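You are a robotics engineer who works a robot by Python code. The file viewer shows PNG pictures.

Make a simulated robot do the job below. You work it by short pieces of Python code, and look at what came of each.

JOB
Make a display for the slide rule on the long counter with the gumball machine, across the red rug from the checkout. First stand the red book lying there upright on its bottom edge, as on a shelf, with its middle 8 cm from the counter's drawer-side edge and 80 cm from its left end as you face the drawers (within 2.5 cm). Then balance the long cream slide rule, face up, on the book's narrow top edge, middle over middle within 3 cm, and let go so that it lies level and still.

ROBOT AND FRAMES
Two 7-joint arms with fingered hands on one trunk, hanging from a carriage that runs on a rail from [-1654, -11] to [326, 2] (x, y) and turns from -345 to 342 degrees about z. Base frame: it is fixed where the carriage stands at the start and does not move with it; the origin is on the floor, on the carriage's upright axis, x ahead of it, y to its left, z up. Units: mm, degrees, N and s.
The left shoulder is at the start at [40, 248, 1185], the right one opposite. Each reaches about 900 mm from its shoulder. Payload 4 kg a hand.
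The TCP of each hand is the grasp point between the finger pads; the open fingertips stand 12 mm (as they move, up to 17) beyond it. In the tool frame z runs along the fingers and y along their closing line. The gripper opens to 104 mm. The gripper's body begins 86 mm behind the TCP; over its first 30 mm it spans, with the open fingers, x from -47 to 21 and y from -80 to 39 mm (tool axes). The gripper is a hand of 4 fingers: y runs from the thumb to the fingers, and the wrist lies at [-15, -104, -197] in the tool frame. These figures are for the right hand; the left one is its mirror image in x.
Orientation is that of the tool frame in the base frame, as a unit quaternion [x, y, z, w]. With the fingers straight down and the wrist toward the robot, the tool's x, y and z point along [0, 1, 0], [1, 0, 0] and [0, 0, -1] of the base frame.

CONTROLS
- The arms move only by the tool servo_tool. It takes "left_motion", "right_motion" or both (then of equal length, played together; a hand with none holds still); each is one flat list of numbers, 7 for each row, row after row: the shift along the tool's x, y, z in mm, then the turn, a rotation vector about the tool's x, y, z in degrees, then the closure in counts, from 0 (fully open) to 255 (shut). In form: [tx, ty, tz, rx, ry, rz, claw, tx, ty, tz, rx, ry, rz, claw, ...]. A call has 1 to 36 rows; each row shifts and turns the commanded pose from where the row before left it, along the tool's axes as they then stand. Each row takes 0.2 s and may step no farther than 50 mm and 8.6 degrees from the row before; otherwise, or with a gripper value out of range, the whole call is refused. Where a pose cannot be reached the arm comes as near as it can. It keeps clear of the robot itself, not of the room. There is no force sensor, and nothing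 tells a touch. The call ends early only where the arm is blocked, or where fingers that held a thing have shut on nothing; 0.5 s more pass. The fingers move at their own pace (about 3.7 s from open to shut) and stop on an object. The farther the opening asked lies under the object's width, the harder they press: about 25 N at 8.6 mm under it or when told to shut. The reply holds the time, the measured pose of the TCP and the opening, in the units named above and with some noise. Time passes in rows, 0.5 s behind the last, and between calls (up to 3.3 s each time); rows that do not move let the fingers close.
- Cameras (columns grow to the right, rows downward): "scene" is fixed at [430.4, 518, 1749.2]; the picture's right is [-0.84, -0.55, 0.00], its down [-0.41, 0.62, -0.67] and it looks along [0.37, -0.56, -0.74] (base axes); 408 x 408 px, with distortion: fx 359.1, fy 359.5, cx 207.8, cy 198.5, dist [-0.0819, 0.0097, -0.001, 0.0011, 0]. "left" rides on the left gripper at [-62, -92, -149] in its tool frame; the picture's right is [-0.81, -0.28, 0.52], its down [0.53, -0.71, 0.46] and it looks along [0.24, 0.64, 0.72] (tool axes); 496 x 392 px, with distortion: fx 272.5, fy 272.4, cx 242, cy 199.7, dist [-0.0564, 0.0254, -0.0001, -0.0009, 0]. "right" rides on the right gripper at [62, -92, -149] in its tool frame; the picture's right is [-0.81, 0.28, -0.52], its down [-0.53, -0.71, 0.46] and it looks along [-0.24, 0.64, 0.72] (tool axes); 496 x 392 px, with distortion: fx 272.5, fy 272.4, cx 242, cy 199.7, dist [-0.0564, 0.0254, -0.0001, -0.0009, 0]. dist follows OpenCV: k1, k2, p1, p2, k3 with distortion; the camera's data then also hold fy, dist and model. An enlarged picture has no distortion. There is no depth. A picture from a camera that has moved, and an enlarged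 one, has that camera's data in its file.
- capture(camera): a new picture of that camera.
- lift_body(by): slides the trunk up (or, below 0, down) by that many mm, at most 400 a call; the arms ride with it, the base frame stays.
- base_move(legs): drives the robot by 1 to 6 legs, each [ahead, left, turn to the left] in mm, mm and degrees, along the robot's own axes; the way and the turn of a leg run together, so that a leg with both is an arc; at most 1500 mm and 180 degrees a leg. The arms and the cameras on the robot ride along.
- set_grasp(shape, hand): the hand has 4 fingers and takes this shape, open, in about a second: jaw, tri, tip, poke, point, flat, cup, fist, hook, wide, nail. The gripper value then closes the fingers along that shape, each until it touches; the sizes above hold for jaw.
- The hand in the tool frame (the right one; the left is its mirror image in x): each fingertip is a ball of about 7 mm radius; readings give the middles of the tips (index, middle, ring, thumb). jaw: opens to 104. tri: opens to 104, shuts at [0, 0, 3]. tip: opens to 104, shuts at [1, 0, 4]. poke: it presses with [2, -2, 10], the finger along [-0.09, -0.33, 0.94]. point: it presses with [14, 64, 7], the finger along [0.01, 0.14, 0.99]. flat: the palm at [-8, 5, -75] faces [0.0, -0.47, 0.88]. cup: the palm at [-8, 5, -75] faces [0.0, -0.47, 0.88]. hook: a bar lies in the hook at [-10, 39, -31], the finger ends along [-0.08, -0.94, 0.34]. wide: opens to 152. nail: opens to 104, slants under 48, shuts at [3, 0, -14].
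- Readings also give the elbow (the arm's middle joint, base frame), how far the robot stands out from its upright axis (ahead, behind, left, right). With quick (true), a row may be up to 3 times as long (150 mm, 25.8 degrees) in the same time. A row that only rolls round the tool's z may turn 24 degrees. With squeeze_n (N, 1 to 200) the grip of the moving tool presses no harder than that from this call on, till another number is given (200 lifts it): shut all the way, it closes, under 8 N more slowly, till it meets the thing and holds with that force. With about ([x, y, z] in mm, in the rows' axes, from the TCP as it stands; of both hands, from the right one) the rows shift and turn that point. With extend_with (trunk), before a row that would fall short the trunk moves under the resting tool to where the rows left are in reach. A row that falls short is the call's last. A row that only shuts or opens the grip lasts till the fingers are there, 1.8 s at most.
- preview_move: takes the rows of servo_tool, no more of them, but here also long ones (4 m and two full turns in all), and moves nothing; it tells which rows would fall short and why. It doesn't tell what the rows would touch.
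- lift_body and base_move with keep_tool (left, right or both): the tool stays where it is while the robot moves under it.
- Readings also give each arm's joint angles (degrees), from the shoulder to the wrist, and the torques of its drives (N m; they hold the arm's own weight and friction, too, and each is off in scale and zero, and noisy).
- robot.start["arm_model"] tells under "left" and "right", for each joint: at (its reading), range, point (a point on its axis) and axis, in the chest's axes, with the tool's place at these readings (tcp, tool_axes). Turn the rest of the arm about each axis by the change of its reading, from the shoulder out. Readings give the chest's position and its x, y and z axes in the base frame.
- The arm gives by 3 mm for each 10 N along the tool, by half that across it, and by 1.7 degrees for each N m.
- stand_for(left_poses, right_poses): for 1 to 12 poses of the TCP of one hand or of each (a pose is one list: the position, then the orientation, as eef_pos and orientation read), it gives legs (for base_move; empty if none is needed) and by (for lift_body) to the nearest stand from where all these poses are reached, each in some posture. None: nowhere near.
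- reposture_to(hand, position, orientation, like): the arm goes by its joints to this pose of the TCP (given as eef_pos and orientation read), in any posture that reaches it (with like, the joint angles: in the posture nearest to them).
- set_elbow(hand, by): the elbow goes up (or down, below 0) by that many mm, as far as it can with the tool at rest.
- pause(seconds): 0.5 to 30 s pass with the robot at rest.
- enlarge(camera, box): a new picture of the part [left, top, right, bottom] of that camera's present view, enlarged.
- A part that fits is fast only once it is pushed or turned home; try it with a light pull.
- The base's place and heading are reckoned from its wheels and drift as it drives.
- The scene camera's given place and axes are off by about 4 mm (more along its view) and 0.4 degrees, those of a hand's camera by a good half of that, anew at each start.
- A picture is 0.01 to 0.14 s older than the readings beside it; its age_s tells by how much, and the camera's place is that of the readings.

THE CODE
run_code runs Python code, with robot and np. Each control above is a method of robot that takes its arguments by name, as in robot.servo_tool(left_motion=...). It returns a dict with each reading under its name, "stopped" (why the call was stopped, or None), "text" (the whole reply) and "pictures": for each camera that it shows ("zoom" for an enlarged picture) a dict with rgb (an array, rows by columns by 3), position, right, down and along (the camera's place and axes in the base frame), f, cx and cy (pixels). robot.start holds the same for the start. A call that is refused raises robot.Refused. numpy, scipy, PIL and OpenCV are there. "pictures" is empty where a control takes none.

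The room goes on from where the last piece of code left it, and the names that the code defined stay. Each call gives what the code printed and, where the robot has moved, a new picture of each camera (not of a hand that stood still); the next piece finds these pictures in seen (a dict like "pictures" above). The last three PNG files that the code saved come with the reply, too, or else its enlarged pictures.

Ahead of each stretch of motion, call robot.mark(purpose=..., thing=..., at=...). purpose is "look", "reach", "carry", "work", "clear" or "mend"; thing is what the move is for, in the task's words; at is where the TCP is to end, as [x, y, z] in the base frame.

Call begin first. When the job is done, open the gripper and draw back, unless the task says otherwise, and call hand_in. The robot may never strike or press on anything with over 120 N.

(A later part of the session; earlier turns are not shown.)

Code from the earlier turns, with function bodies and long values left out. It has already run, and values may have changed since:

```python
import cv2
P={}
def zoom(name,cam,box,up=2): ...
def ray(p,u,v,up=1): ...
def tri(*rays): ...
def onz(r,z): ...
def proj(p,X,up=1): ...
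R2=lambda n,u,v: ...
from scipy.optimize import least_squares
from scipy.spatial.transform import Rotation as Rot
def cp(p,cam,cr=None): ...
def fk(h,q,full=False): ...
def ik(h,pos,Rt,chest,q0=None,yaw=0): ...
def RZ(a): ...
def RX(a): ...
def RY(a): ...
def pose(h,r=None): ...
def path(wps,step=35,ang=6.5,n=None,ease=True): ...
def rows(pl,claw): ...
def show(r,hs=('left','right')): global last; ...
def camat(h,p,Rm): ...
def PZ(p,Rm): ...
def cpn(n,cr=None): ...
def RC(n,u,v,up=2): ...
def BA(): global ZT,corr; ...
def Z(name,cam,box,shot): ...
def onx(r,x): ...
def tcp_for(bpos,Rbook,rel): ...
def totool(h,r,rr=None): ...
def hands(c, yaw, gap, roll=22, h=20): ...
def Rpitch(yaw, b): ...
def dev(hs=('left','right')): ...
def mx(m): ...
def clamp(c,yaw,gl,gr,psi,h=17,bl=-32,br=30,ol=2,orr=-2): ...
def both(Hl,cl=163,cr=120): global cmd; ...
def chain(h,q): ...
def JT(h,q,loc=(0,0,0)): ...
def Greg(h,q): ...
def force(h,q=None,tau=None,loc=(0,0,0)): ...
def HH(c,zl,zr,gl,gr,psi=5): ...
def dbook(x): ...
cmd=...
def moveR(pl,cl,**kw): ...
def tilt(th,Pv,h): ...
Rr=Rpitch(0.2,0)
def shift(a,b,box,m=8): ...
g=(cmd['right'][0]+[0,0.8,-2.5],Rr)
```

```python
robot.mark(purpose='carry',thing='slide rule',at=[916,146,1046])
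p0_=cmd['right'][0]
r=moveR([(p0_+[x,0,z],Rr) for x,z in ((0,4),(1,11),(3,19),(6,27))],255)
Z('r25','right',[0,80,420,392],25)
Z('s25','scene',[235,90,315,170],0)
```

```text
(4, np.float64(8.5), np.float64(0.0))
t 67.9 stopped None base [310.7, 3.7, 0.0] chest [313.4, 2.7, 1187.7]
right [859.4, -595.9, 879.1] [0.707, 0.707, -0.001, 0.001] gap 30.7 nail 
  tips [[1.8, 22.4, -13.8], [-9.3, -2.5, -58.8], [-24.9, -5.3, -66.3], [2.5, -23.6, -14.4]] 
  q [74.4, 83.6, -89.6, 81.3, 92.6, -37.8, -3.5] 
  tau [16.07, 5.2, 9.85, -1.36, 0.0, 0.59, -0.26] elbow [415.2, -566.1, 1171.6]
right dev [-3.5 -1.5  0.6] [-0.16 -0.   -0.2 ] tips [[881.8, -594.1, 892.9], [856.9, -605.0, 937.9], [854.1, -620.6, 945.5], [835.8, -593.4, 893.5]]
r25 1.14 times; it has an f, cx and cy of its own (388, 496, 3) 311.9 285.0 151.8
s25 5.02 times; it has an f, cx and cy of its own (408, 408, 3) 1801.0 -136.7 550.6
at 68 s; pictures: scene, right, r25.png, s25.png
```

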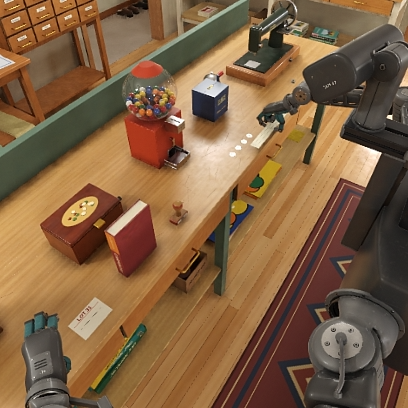

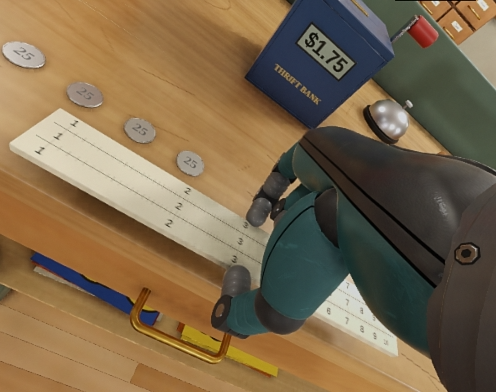

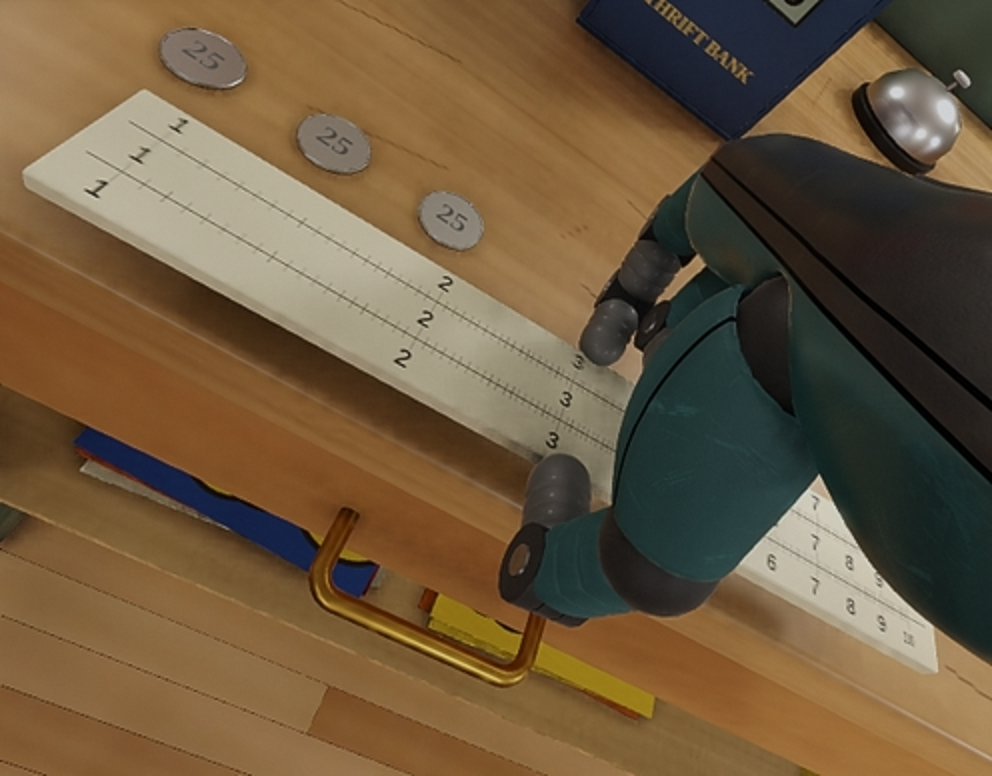

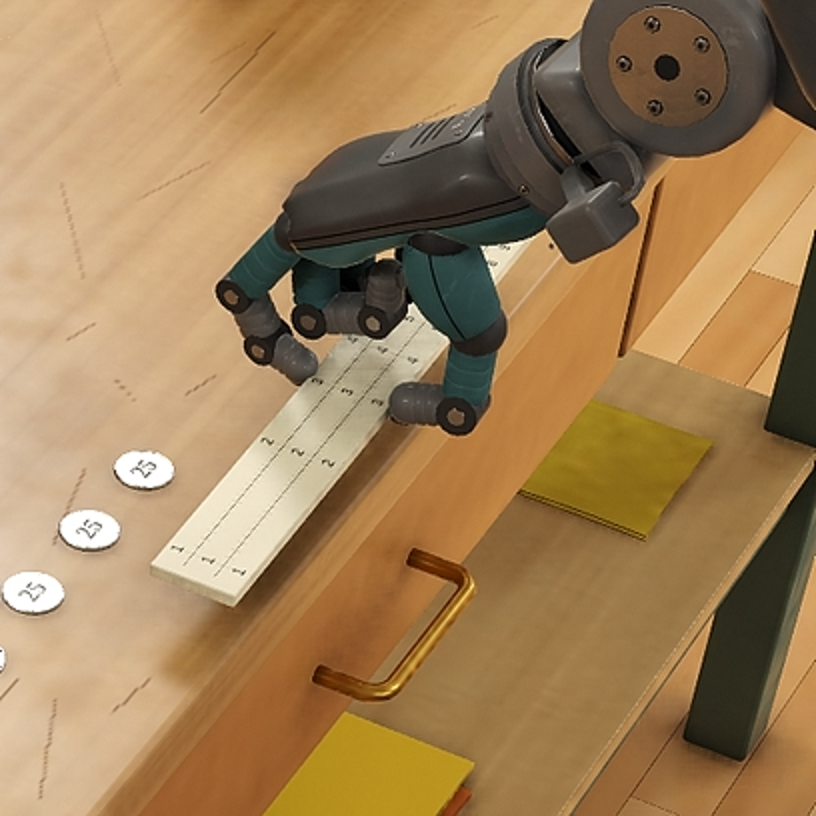

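```python
src={'1f':('ra20',646,273),'1m':('ra20',517,396),'1n':('ra20',377,530),'2f':('r21',329,157),'2m':('r21',299,209),'2n':('r21',264,269),'3f':('r21',521,274),'3m':('r21',503,330),'3n':('r21',482,391),'6n':('r21',795,571),'7m':('r21',858,541),'7n':('r21',855,605),'8m':('r21',906,570),'8n':('r21',906,636),'9n':('r21',949,662),'10n':('rz20',580,509)}
print({k:(RZ(-0.37)@(onz(RC(*v),867.0)-[854.4,-594.3,867.0]))[:2].round(1).tolist() for k,v in src.items()})
def LM(k): return np.array([{'f':12.8,'m':0,'n':-12.8}[k[-1]],122.7-245.4*np.log10(int(k[:-1])),0])
def fitrule(ob,x0):
    def f(x):
        Rm=Rot.from_rotvec(np.radians(x[3:])).as_matrix()
        return np.concatenate([proj(cpn(n),x[:3]+Rm@LM(k),2)[0]-[u,v] for n,k,u,v in ob])
    so=least_squares(f,np.r_[x0,0,0,0]); print('rule top centre',so.x[:3].round(1),'rot',so.x[3:].round(2),'rms',np.sqrt(np.mean(so.fun**2)).round(2)); return so.x
ob=[('r25',)+a for a in [('1f',179,124),('1m',141,154),('1n',97,188),('2f',446,284),('2m',426,319),('2n',403,358),('3m',566,399),('3n',552,440),('6n',772,562),('7m',815,542),('7n',816,585),('8m',850,562),('8n',851,606),('9n',882,624),('10n',909,639)]]
xr=fitrule(ob,[859,-595,893]); p,Rm=pose('right'); relr=Rm.T@(xr[:3]-p); print('in tool',relr.round(1))
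Z('sk25','scene',[95,190,185,280],0)
Z('lk25','left',[320,45,450,150],18)
```

```text
{'1f': [13.0, 122.6], '1m': [-0.0, 122.6], '1n': [-13.0, 122.7], '2f': [11.8, 48.8], '2m': [-0.9, 48.9], '2n': [-14.2, 49.1], '3f': [12.1, 6.3], '3m': [-0.8, 6.1], '3n': [-13.7, 6.2], '6n': [-13.8, -67.6], '7m': [-0.5, -83.9], '7n': [-13.7, -83.7], '8m': [-0.6, -97.9], '8n': [-14.1, -97.9], '9n': [-14.4, -110.3], '10n': [-13.0, -122.2]}
rule top centre [ 859.9 -593.1  893.2] rot [-2.42 -0.42  0.22] rms 0.66
in tool [  2.8   0.5 -14.2]
sk25 4.45 times; it has an f, cx and cy of its own (408, 408, 3) 1598.6 509.3 39.1
lk25 3.53 times; it has an f, cx and cy of its own (388, 496, 3) 962.4 -270.7 564.4
at 68 s; pictures: sk25.png, lk25.png
```

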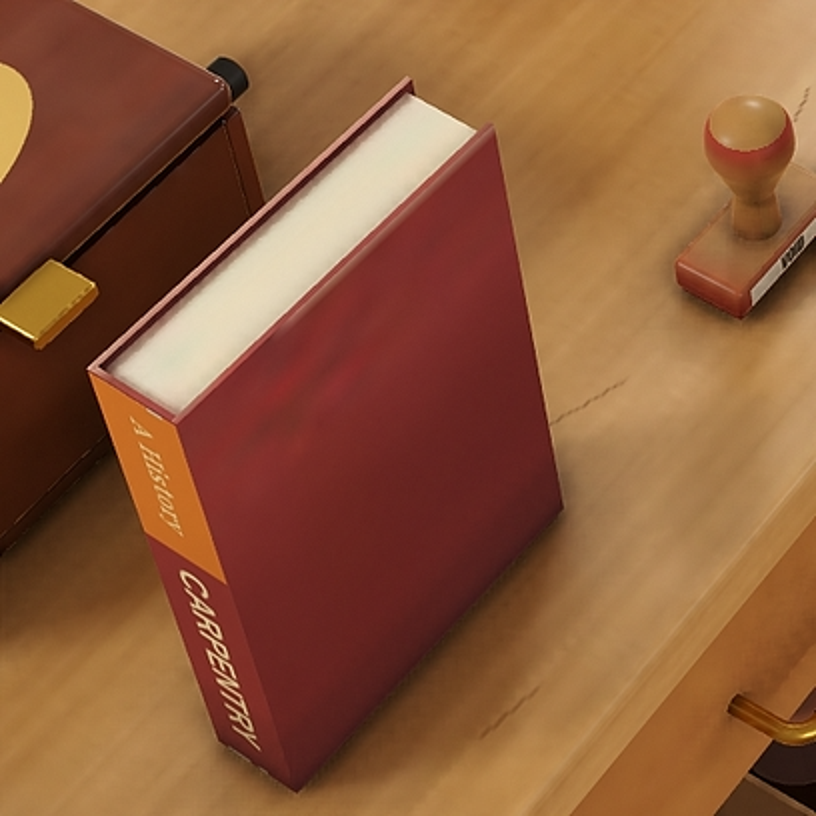

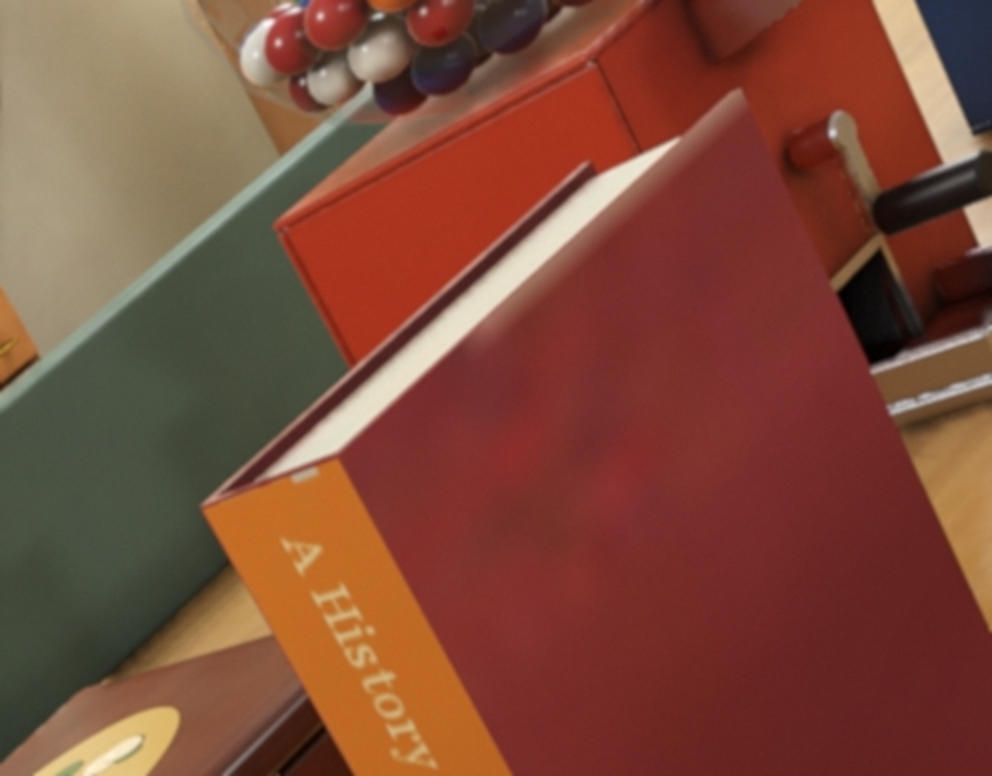

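```python
tc=[tri(RC('sk25',*a),RC('lk25',*b)) for a,b in [((86,369),(200,506)),((177,425),(340,458)),((495,123),(743,87)),((405,76),(584,162))]]; print(tc)
tc=np.array([t[0] for t in tc]); top=tc.mean(0); dd=tc[0]+tc[1]-tc[2]-tc[3]; yb=np.degrees(np.arctan2(-dd[0],dd[1])); print('top centre',top,'yaw',yb)
Rs=Rpitch(yb,0); hov=top+[0,0,6+40]-Rs@relr
car=path([cmd['right'],(np.array([866,-480,1000]),Rr),(np.array([864,-200,1080]),Rr),(np.array([868,60,1090]),Rs),(hov,Rs)],step=38)
m=rows(car,255); pv=robot.preview_move(right_motion=m); print(mx(m),pv['text'],hov)
if 'every row is in reach' in pv['text'] and mx(m)[0]<=36:
    robot.mark(purpose='carry',thing='slide rule',at=[float(x) for x in (hov-[0,0,40]).round()])
    r=moveR(car[1:],255)
    Z('r26','right',[0,80,420,392],26)
    Z('l26','left',[280,0,496,170],18)
    Z('s26','scene',[70,140,190,280],0)
```

```text
[(array([ 932. ,  212.4, 1053.9]), [0.2, 0.2]), (array([ 899.3,  212.4, 1052.8]), [0.4, 0.4]), (array([ 896.3,   82.4, 1053.7]), [0.3, 0.3]), (array([ 929.4,   82.7, 1054.3]), [0.0, 0.0])]
top centre [ 914.25   147.475 1053.675] yaw -1.2352970688785563
(27, np.float64(39.4), np.float64(0.31)) every row is in reach
right fingertips at the last pose, as now bent (base frame): [[936.0, 146.0, 1099.0], [911.0, 136.0, 1144.0], [908.0, 120.0, 1151.0], [890.0, 147.0, 1100.0]] [ 913.66291138  144.7318333  1085.51758385]
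(27, np.float64(39.4), np.float64(0.31))
t 73.9 stopped None base [310.7, 3.8, 0.0] chest [312.6, 1.6, 1183.8]
right [914.4, 144.3, 1084.9] [0.714, 0.701, 0.0, 0.002] gap 30.6 nail 
  tips [[1.8, 22.4, -13.8], [-9.3, -2.5, -58.8], [-24.9, -5.3, -66.3], [2.5, -23.6, -14.4]] 
  q [98.6, -4.7, -85.2, 66.0, 60.9, -85.5, 71.7] 
  tau [27.74, 2.79, 8.57, -0.38, -0.8, 0.12, -0.02] elbow [672.9, -188.1, 1234.9]
right dev [ 0.7 -0.4 -0.6] [-0.16 -0.16  0.18] tips [[936.8, 145.7, 1098.8], [911.6, 135.2, 1143.7], [908.5, 119.7, 1151.3], [890.8, 147.3, 1099.2]]
r26 1.14 times; it has an f, cx and cy of its own (388, 496, 3) 311.9 285.0 151.8
l26 2.20 times; it has an f, cx and cy of its own (388, 496, 3) 599.4 -83.2 453.2
s26 2.87 times; it has an f, cx and cy of its own (408, 408, 3) 1030.4 430.8 170.0
at 74 s; pictures: scene, right, r26.png, l26.png, s26.png
```

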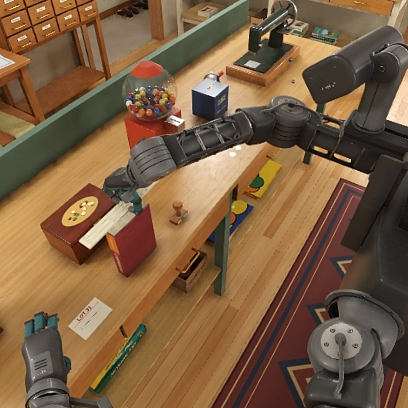

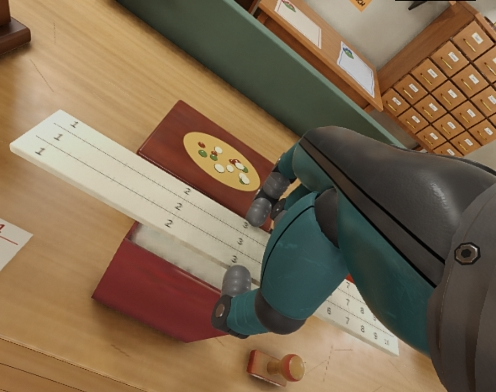

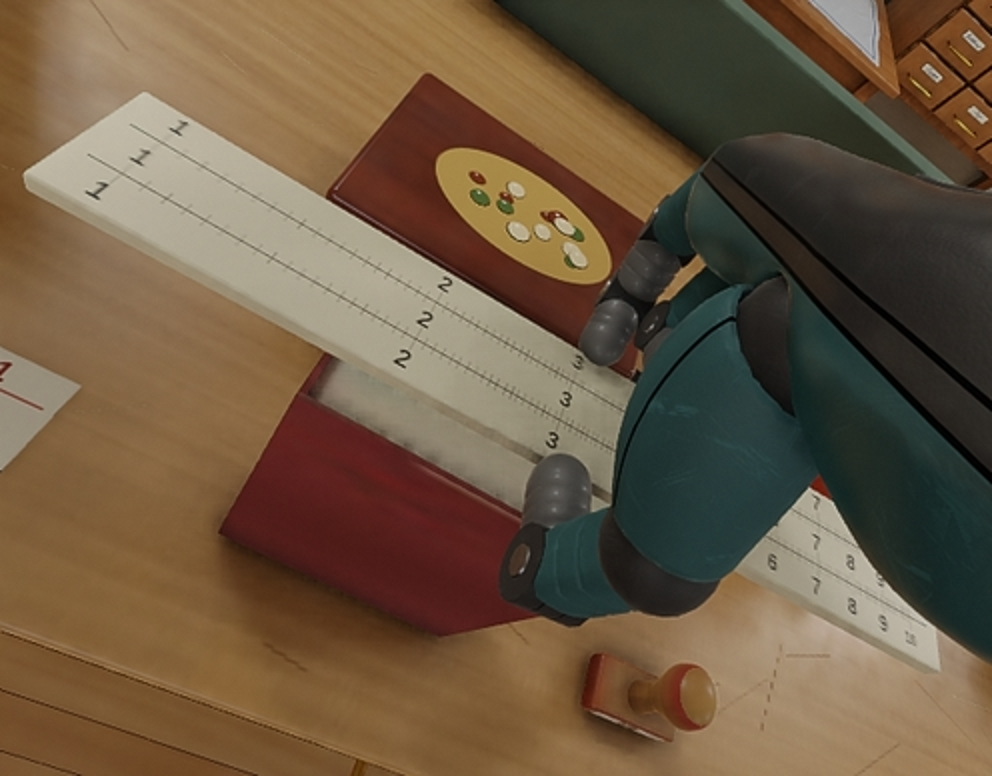

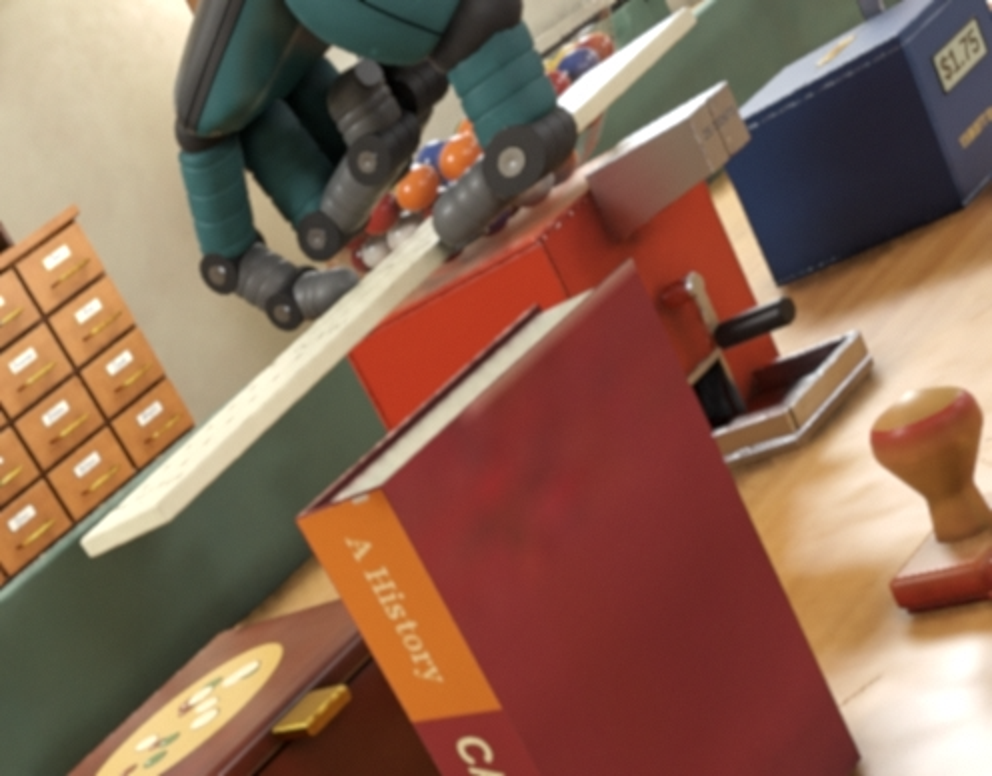

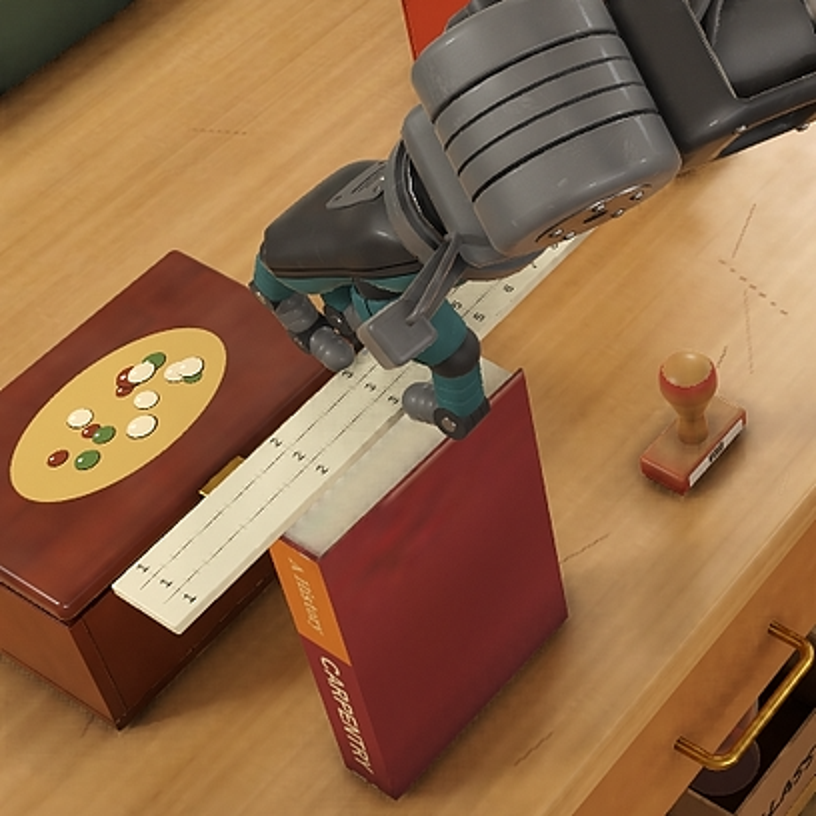

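```python
ob=[('r26',)+a for a in [('1f',179,128),('1m',141,157),('1n',98,190),('2f',445,285),('2m',425,319),('2n',403,358),('3m',566,399),('3n',552,440),('6n',773,562),('7m',816,542),('7n',817,585),('8m',851,562),('8n',852,606),('9n',883,623),('10n',911,638)]]
xr=fitrule(ob,[914,147,1099])
ob2=[('s26',)+a for a in [('1f',142,567),('1m',166,583),('1n',190,599),('2f',275,442),('2m',298,455),('2n',322,469),('3m',370,386),('3n',393,399),('5n',480,317),('6n',509,290)]]
xr=fitrule(ob+ob2,[914,147,1099])
Rm=Rot.from_rotvec(np.radians(xr[3:])).as_matrix()
print('ends in left cam',proj(cpn('l26'),[xr[:3]+Rm@np.array(c) for c in [(17.6,134.5,0),(17.6,134.5,-6),(-17.6,134.5,-6),(-17.6,-134.5,0),(-17.6,-134.5,-6)]],2).round(0).tolist())
print('book TF',tri(RC('r26',297,393),RC('s26',321,560),RC('l26',384,488)),tc[1])
```

```text
rule top centre [ 914.9  145.6 1097.3] rot [-2.61  0.36 -0.94] rms 0.47
rule top centre [ 914.9  145.8 1097.2] rot [-2.8  -0.42 -1.01] rms 0.84
ends in left cam [[82.0, 540.0], [93.0, 557.0], [172.0, 524.0], [690.0, 3.0], [698.0, 21.0]]
book TF (array([ 900.4,  211. , 1052.6]), [0.8, 0.9, 0.2]) [ 899.3  212.4 1052.8]
at 74 s; pictures: none, as the robot has not moved
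```

```python
p0_,R0_=cmd['right']; piv=xr[:3]; pl=[]
for f,dz in ((0.3,-7),(0.7,-18),(1,-28),(1,-33.5),(1,-36.5)):
    dR=Rot.from_rotvec(np.radians([2.7,0,-0.2])*f).as_matrix(); pl.append((piv+dR@(p0_-piv)+[0,0.8*f,dz],dR@R0_))
r=moveR(pl,255); print(force('right'))
Z('r27','right',[0,80,420,392],27)
Z('l27','left',[320,40,430,130],18)
Z('s27','scene',[75,170,175,270],0)
```

```text
(5, np.float64(11.0), np.float64(1.08))
t 75.2 stopped None base [310.7, 3.7, 0.0] chest [312.6, 1.5, 1183.8]
right [912.5, 145.7, 1049.3] [0.717, 0.696, 0.016, -0.017] gap 30.6 nail 
  tips [[1.8, 22.4, -13.8], [-9.3, -2.5, -58.8], [-24.9, -5.3, -66.3], [2.5, -23.6, -14.4]] 
  q [94.7, -2.7, -86.1, 69.5, 58.3, -82.6, 75.8] 
  tau [27.15, 1.69, 8.53, -0.38, -0.79, 0.11, -0.01] elbow [673.3, -198.7, 1215.0]
right dev [-1.2 -0.4  0.3] [-0.02  0.06 -0.27] tips [[935.0, 146.2, 1063.1], [909.8, 133.7, 1107.6], [906.5, 117.9, 1114.4], [889.0, 148.2, 1063.9]]
(array([ 3.4,  0.1, -1. ]), array([-0.05, -0.45, -0.48,  1.1 , -0.22, -0.03, -0.05]))
r27 1.14 times; it has an f, cx and cy of its own (388, 496, 3) 311.9 285.0 151.8
l27 4.10 times; it has an f, cx and cy of its own (388, 496, 3) 1118.0 -311.9 676.2
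s27 3.99 times; it has an f, cx and cy of its own (408, 408, 3) 1433.4 538.9 116.5
at 75 s; pictures: scene, right, r27.png, l27.png, s27.png
```

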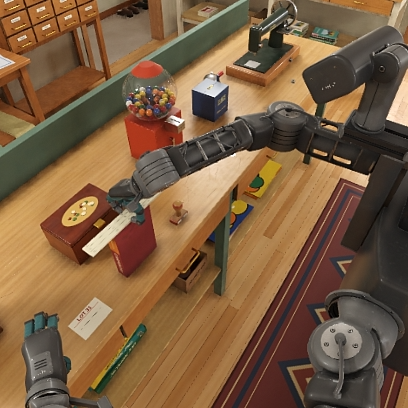

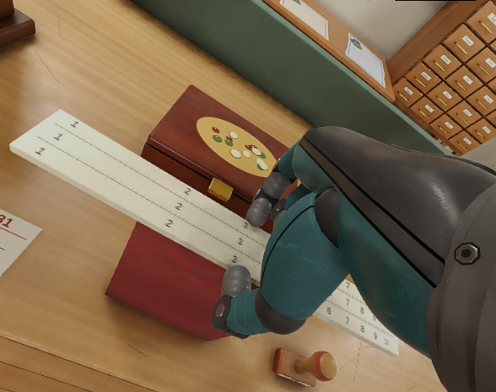

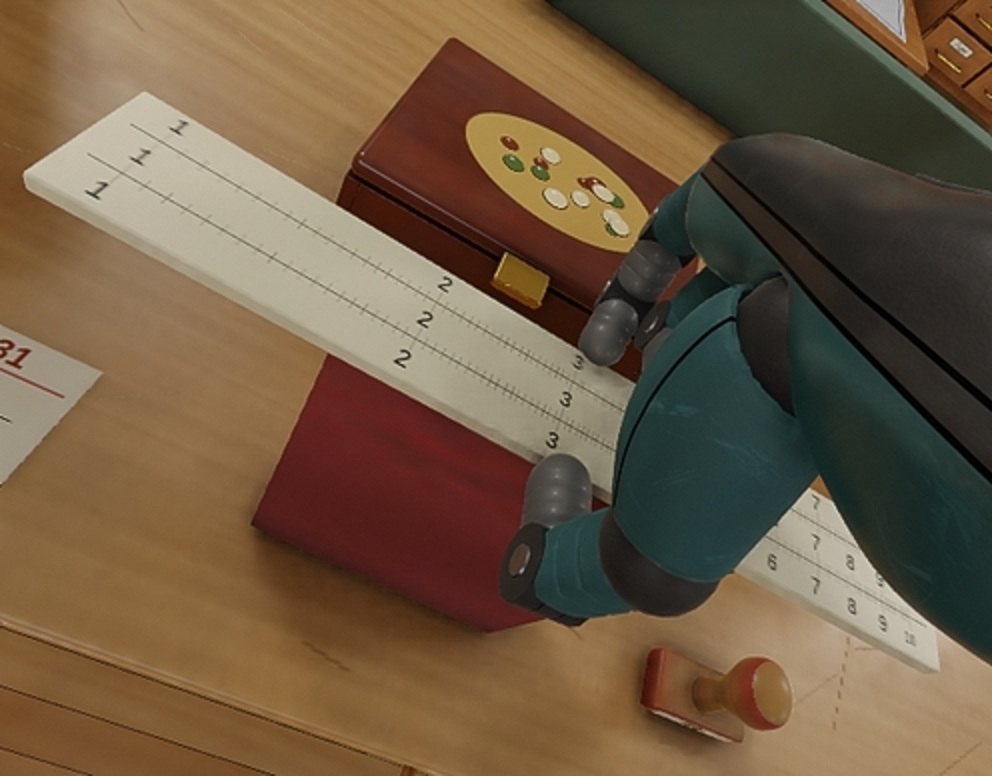

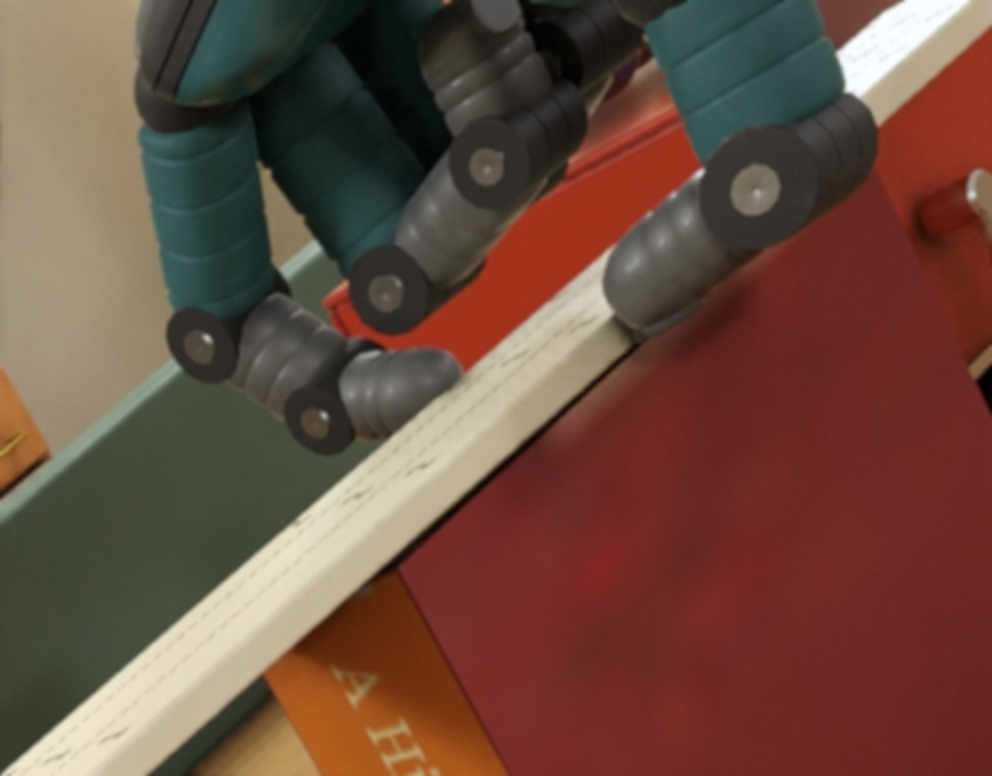

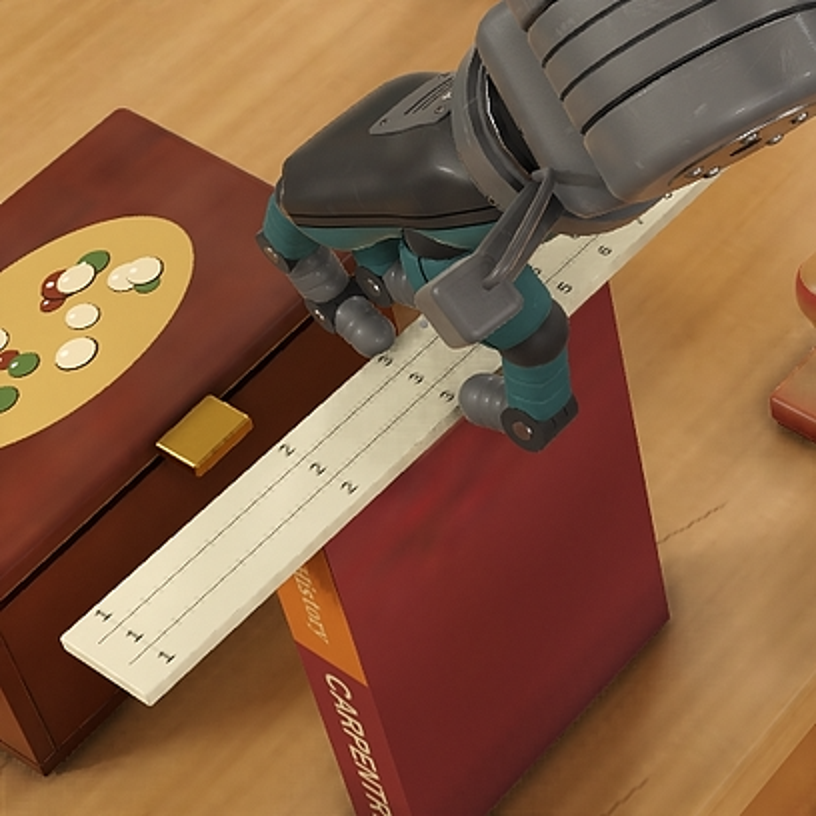

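```python
ob=[('r27',)+a for a in [('1f',179,127),('1m',141,156),('1n',97,189),('2f',445,285),('2m',425,319),('2n',403,358),('3m',566,399),('3n',552,440),('6n',773,562),('7m',816,542),('7n',817,585),('8m',851,562),('8n',852,606),('9n',883,623),('10n',910,638)]]
ob2=[('s27',)+a for a in [('1f',103,616),('1m',134,636),('1n',166,657),('2f',286,451),('2m',317,469),('2n',349,488),('3m',416,378),('3n',447,396),('5n',564,287),('6n',604,251)]]
xr=fitrule(ob+ob2,[914,147,1061]); print('offset to book top',xr[:3]-top-[0,0,6])
dx=float(np.clip(top[0]+0.5-xr[0],-2,2))
g=(cmd['right'][0]+[dx,0,-2.8],cmd['right'][1])
r=moveR([g],255); print(force('right'))
Z('l28','left',[320,40,430,130],18)
Z('s28','scene',[75,170,175,270],0)
print('book shift',shift('l27','l28',(320,660,440,750),8),'thumb shift',shift('l27','l28',(700,140,810,240),14))
```

```text
rule top centre [ 913.6  147.2 1061.9] rot [-0.01  0.25 -1.38] rms 1.83
offset to book top [-0.67477676 -0.30718779  2.18818125]
(1, np.float64(3.0), np.float64(0.0))
t 75.9 stopped None base [310.7, 3.7, 0.0] chest [312.6, 1.6, 1183.8]
right [914.9, 145.5, 1046.7] [0.717, 0.696, 0.016, -0.017] gap 30.8 nail 
  tips [[1.8, 22.4, -13.8], [-9.3, -2.5, -58.8], [-25.2, -3.8, -65.5], [2.7, -24.6, -14.9]] 
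  q [94.5, -2.7, -86.2, 69.3, 58.1, -82.4, 75.7] 
  tau [25.14, 1.13, 7.73, -0.47, -0.61, 0.07, -0.13] elbow [675.7, -199.9, 1212.3]
right dev [ 0.1 -0.6  0.5] [-0.02  0.06 -0.27] tips [[937.4, 146.0, 1060.5], [912.2, 133.5, 1105.0], [910.4, 117.4, 1111.0], [890.4, 148.2, 1061.8]]
(array([ 3.8,  0.4, -3.8]), array([-0.55, -0.82, -0.29,  0.99, -0.27, -0.03, -0.16]))
l28 4.10 times; it has an f, cx and cy of its own (388, 496, 3) 1118.0 -311.9 676.2
s28 3.99 times; it has an f, cx and cy of its own (408, 408, 3) 1433.4 538.9 116.5
book shift (array([-0.5,  1. ]), 0.95) thumb shift (array([-1.25, 12.25]), 0.99)
at 76 s; pictures: scene, l28.png, s28.png
```

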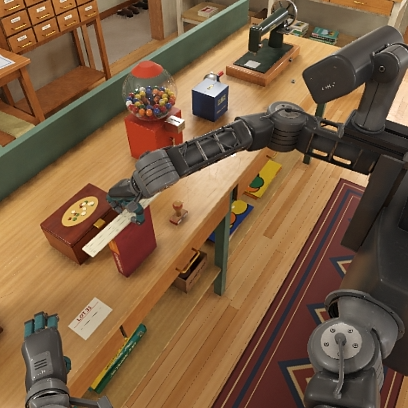

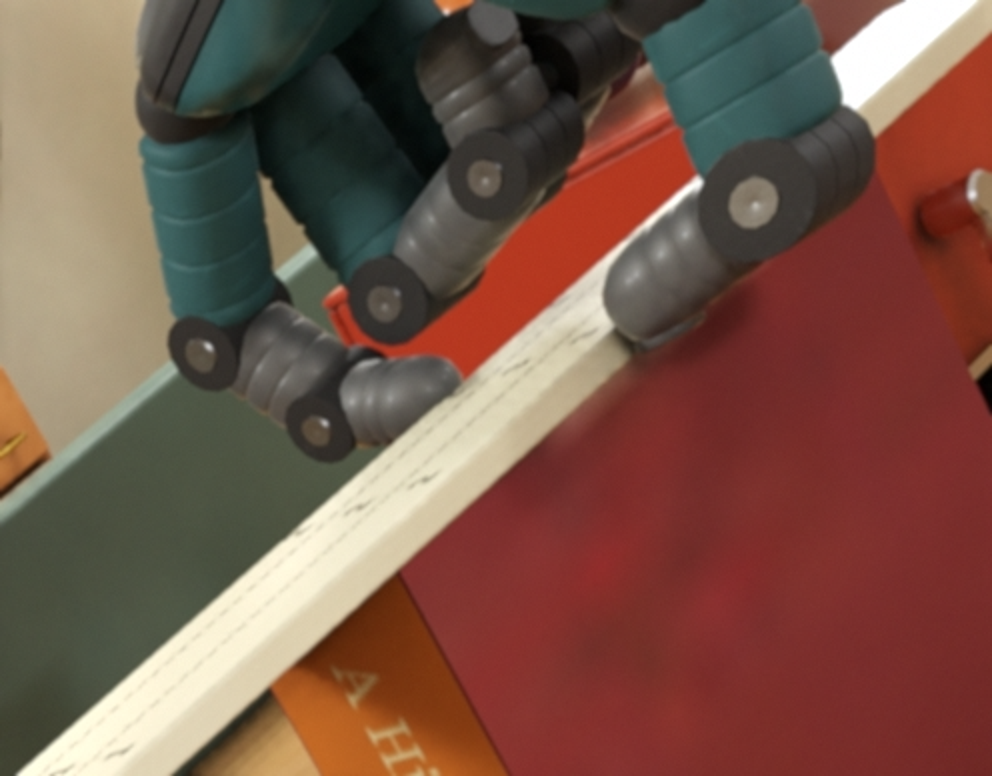

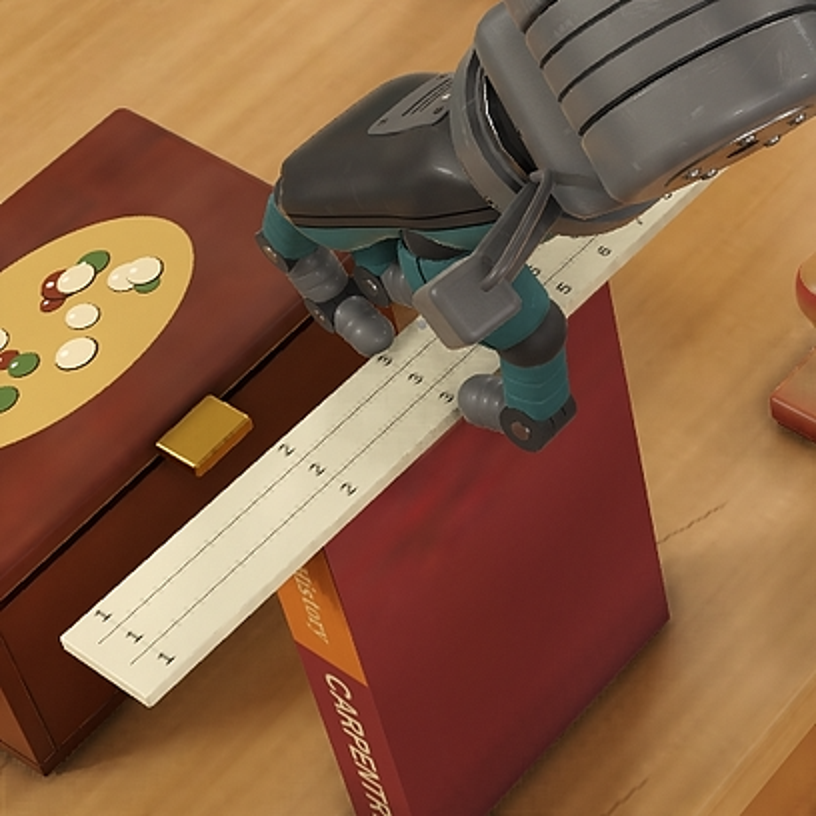

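```python
robot.mark(purpose='clear',thing='slide rule',at=[740,-110,1130])
r=moveR([cmd['right']],118); print(force('right'))
Z('l29','left',[290,30,460,165],18)
Z('s29','scene',[75,170,175,270],0)
print('rule shift',shift('s28','s29',(70,590,200,690),8))
```

```text
(1, np.float64(0.0), np.float64(0.0))
t 77.2 stopped None base [310.7, 3.7, 0.0] chest [312.6, 1.5, 1183.8]
right [914.4, 146.1, 1044.9] [0.717, 0.696, 0.016, -0.017] gap 55.8 nail 
  tips [[0.1, 35.6, -8.4], [-8.8, -4.2, -48.1], [-25.8, -6.9, -56.7], [-0.5, -35.6, -8.4]] 
  q [94.4, -2.7, -86.3, 69.2, 58.1, -82.3, 75.7] 
  tau [27.02, 1.02, 7.98, -0.28, -0.77, 0.15, -0.14] elbow [673.5, -203.8, 1213.0]
right dev [-0.4  0.  -1.3] [-0.02  0.06 -0.27] tips [[950.0, 144.8, 1053.2], [910.0, 135.2, 1092.5], [906.8, 117.9, 1100.3], [878.8, 146.3, 1053.3]]
(array([ 3.6,  0.4, -2. ]), array([ 0.27, -0.94, -0.72,  1.15, -0.28, -0.01, -0.18]))
l29 2.76 times; it has an f, cx and cy of its own (388, 496, 3) 751.4 -129.5 483.8
s29 3.99 times; it has an f, cx and cy of its own (408, 408, 3) 1433.4 538.9 116.5
rule shift (array([0., 0.]), 1.0)
at 77 s; pictures: scene, right, l29.png, s29.png
```

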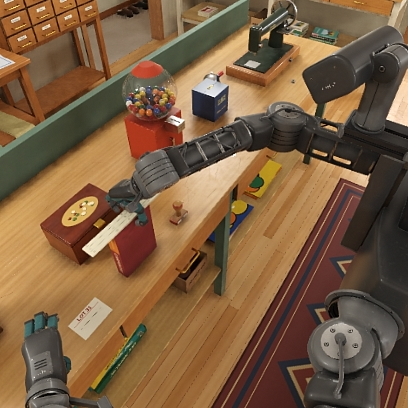

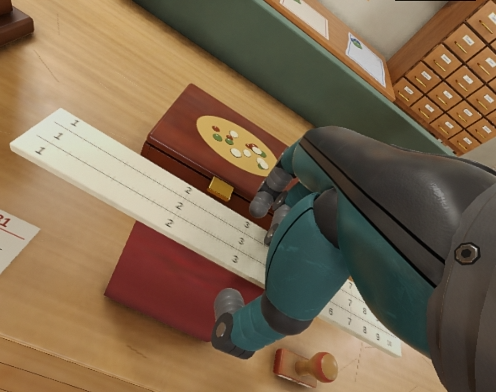

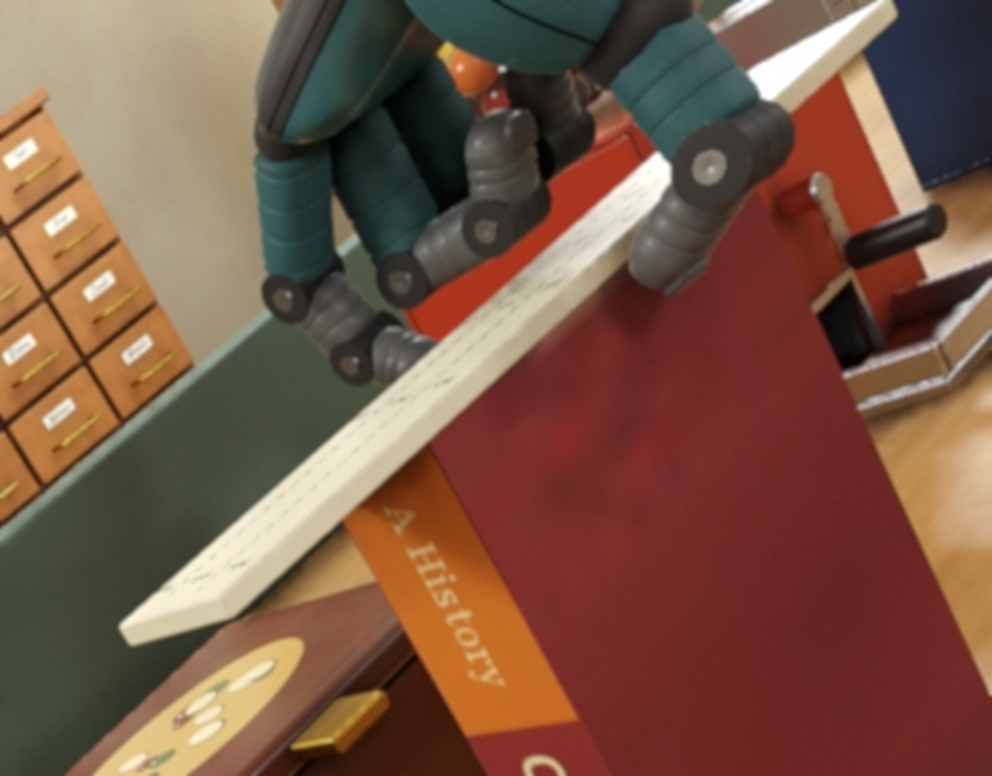

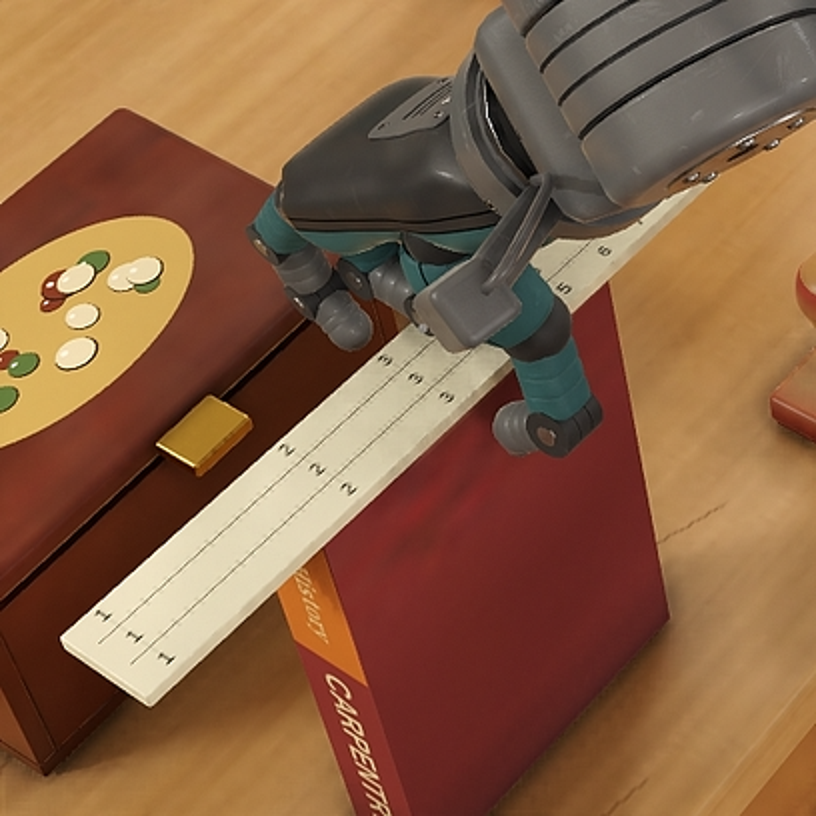

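```python
p0_,R0_=cmd['right']
rise=[(p0_+[0,0,z],R0_) for z in (8,26,48)]
away=path([rise[-1],(p0_+[-35,-20,72],R0_),(np.array([750,-110,1125]),Rpitch(0,12))],step=36)
pl=rise+away[1:]; m=rows([cmd['right']]+pl,118)
pv=robot.preview_move(right_motion=m); print(pv['text'],mx(m))
if 'every row is in reach' in pv['text']:
    robot.mark(purpose='clear',thing='slide rule',at=[750,-110,1125])
    r=moveR(pl,[118]*3+[0]*(len(pl)-3))
    Z('s30','scene',[70,170,190,290],0)
    Z('l30','left',[290,30,496,240],18)
    Z('sa30','scene',[0,0,408,408],0)
```

```text
every row is in reach
right fingertips at the last pose, as now bent (base frame): [[782.0, -110.0, 1140.0], [736.0, -119.0, 1172.0], [731.0, -135.0, 1179.0], [713.0, -110.0, 1127.0]] (14, np.float64(41.5), np.float64(2.58))
(14, np.float64(41.5), np.float64(2.58))
t 80.5 stopped None base [310.7, 3.7, 0.0] chest [312.2, 0.6, 1184.8]
right [748.6, -109.7, 1124.9] [0.704, 0.702, 0.073, 0.076] gap 95.1 nail 
  tips [[-0.3, 58.2, 2.7], [-9.1, -4.0, -47.4], [-24.8, -7.0, -54.7], [-0.1, -59.9, 2.0]] 
  q [103.4, 49.2, -80.4, 137.9, 61.4, -95.0, 85.5] 
  tau [18.09, -1.33, 7.11, -2.33, -0.8, -0.1, -0.04] elbow [583.2, -470.8, 1242.4]
right dev [-1.4  0.3 -0.1] [-0.22 -0.1  -0.19] tips [[806.1, -110.1, 1134.5], [734.7, -118.6, 1170.4], [730.2, -134.2, 1177.0], [690.4, -109.7, 1110.4]]
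s30 3.32 times; it has an f, cx and cy of its own (408, 408, 3) 1193.8 467.1 96.8
l30 1.79 times; it has an f, cx and cy of its own (388, 496, 3) 487.3 24.5 313.3
sa30 0.94 times; it has an f, cx and cy of its own (408, 408, 3) 338.6 208.5 197.5
at 81 s; pictures: scene, right, s30.png, l30.png, sa30.png
```

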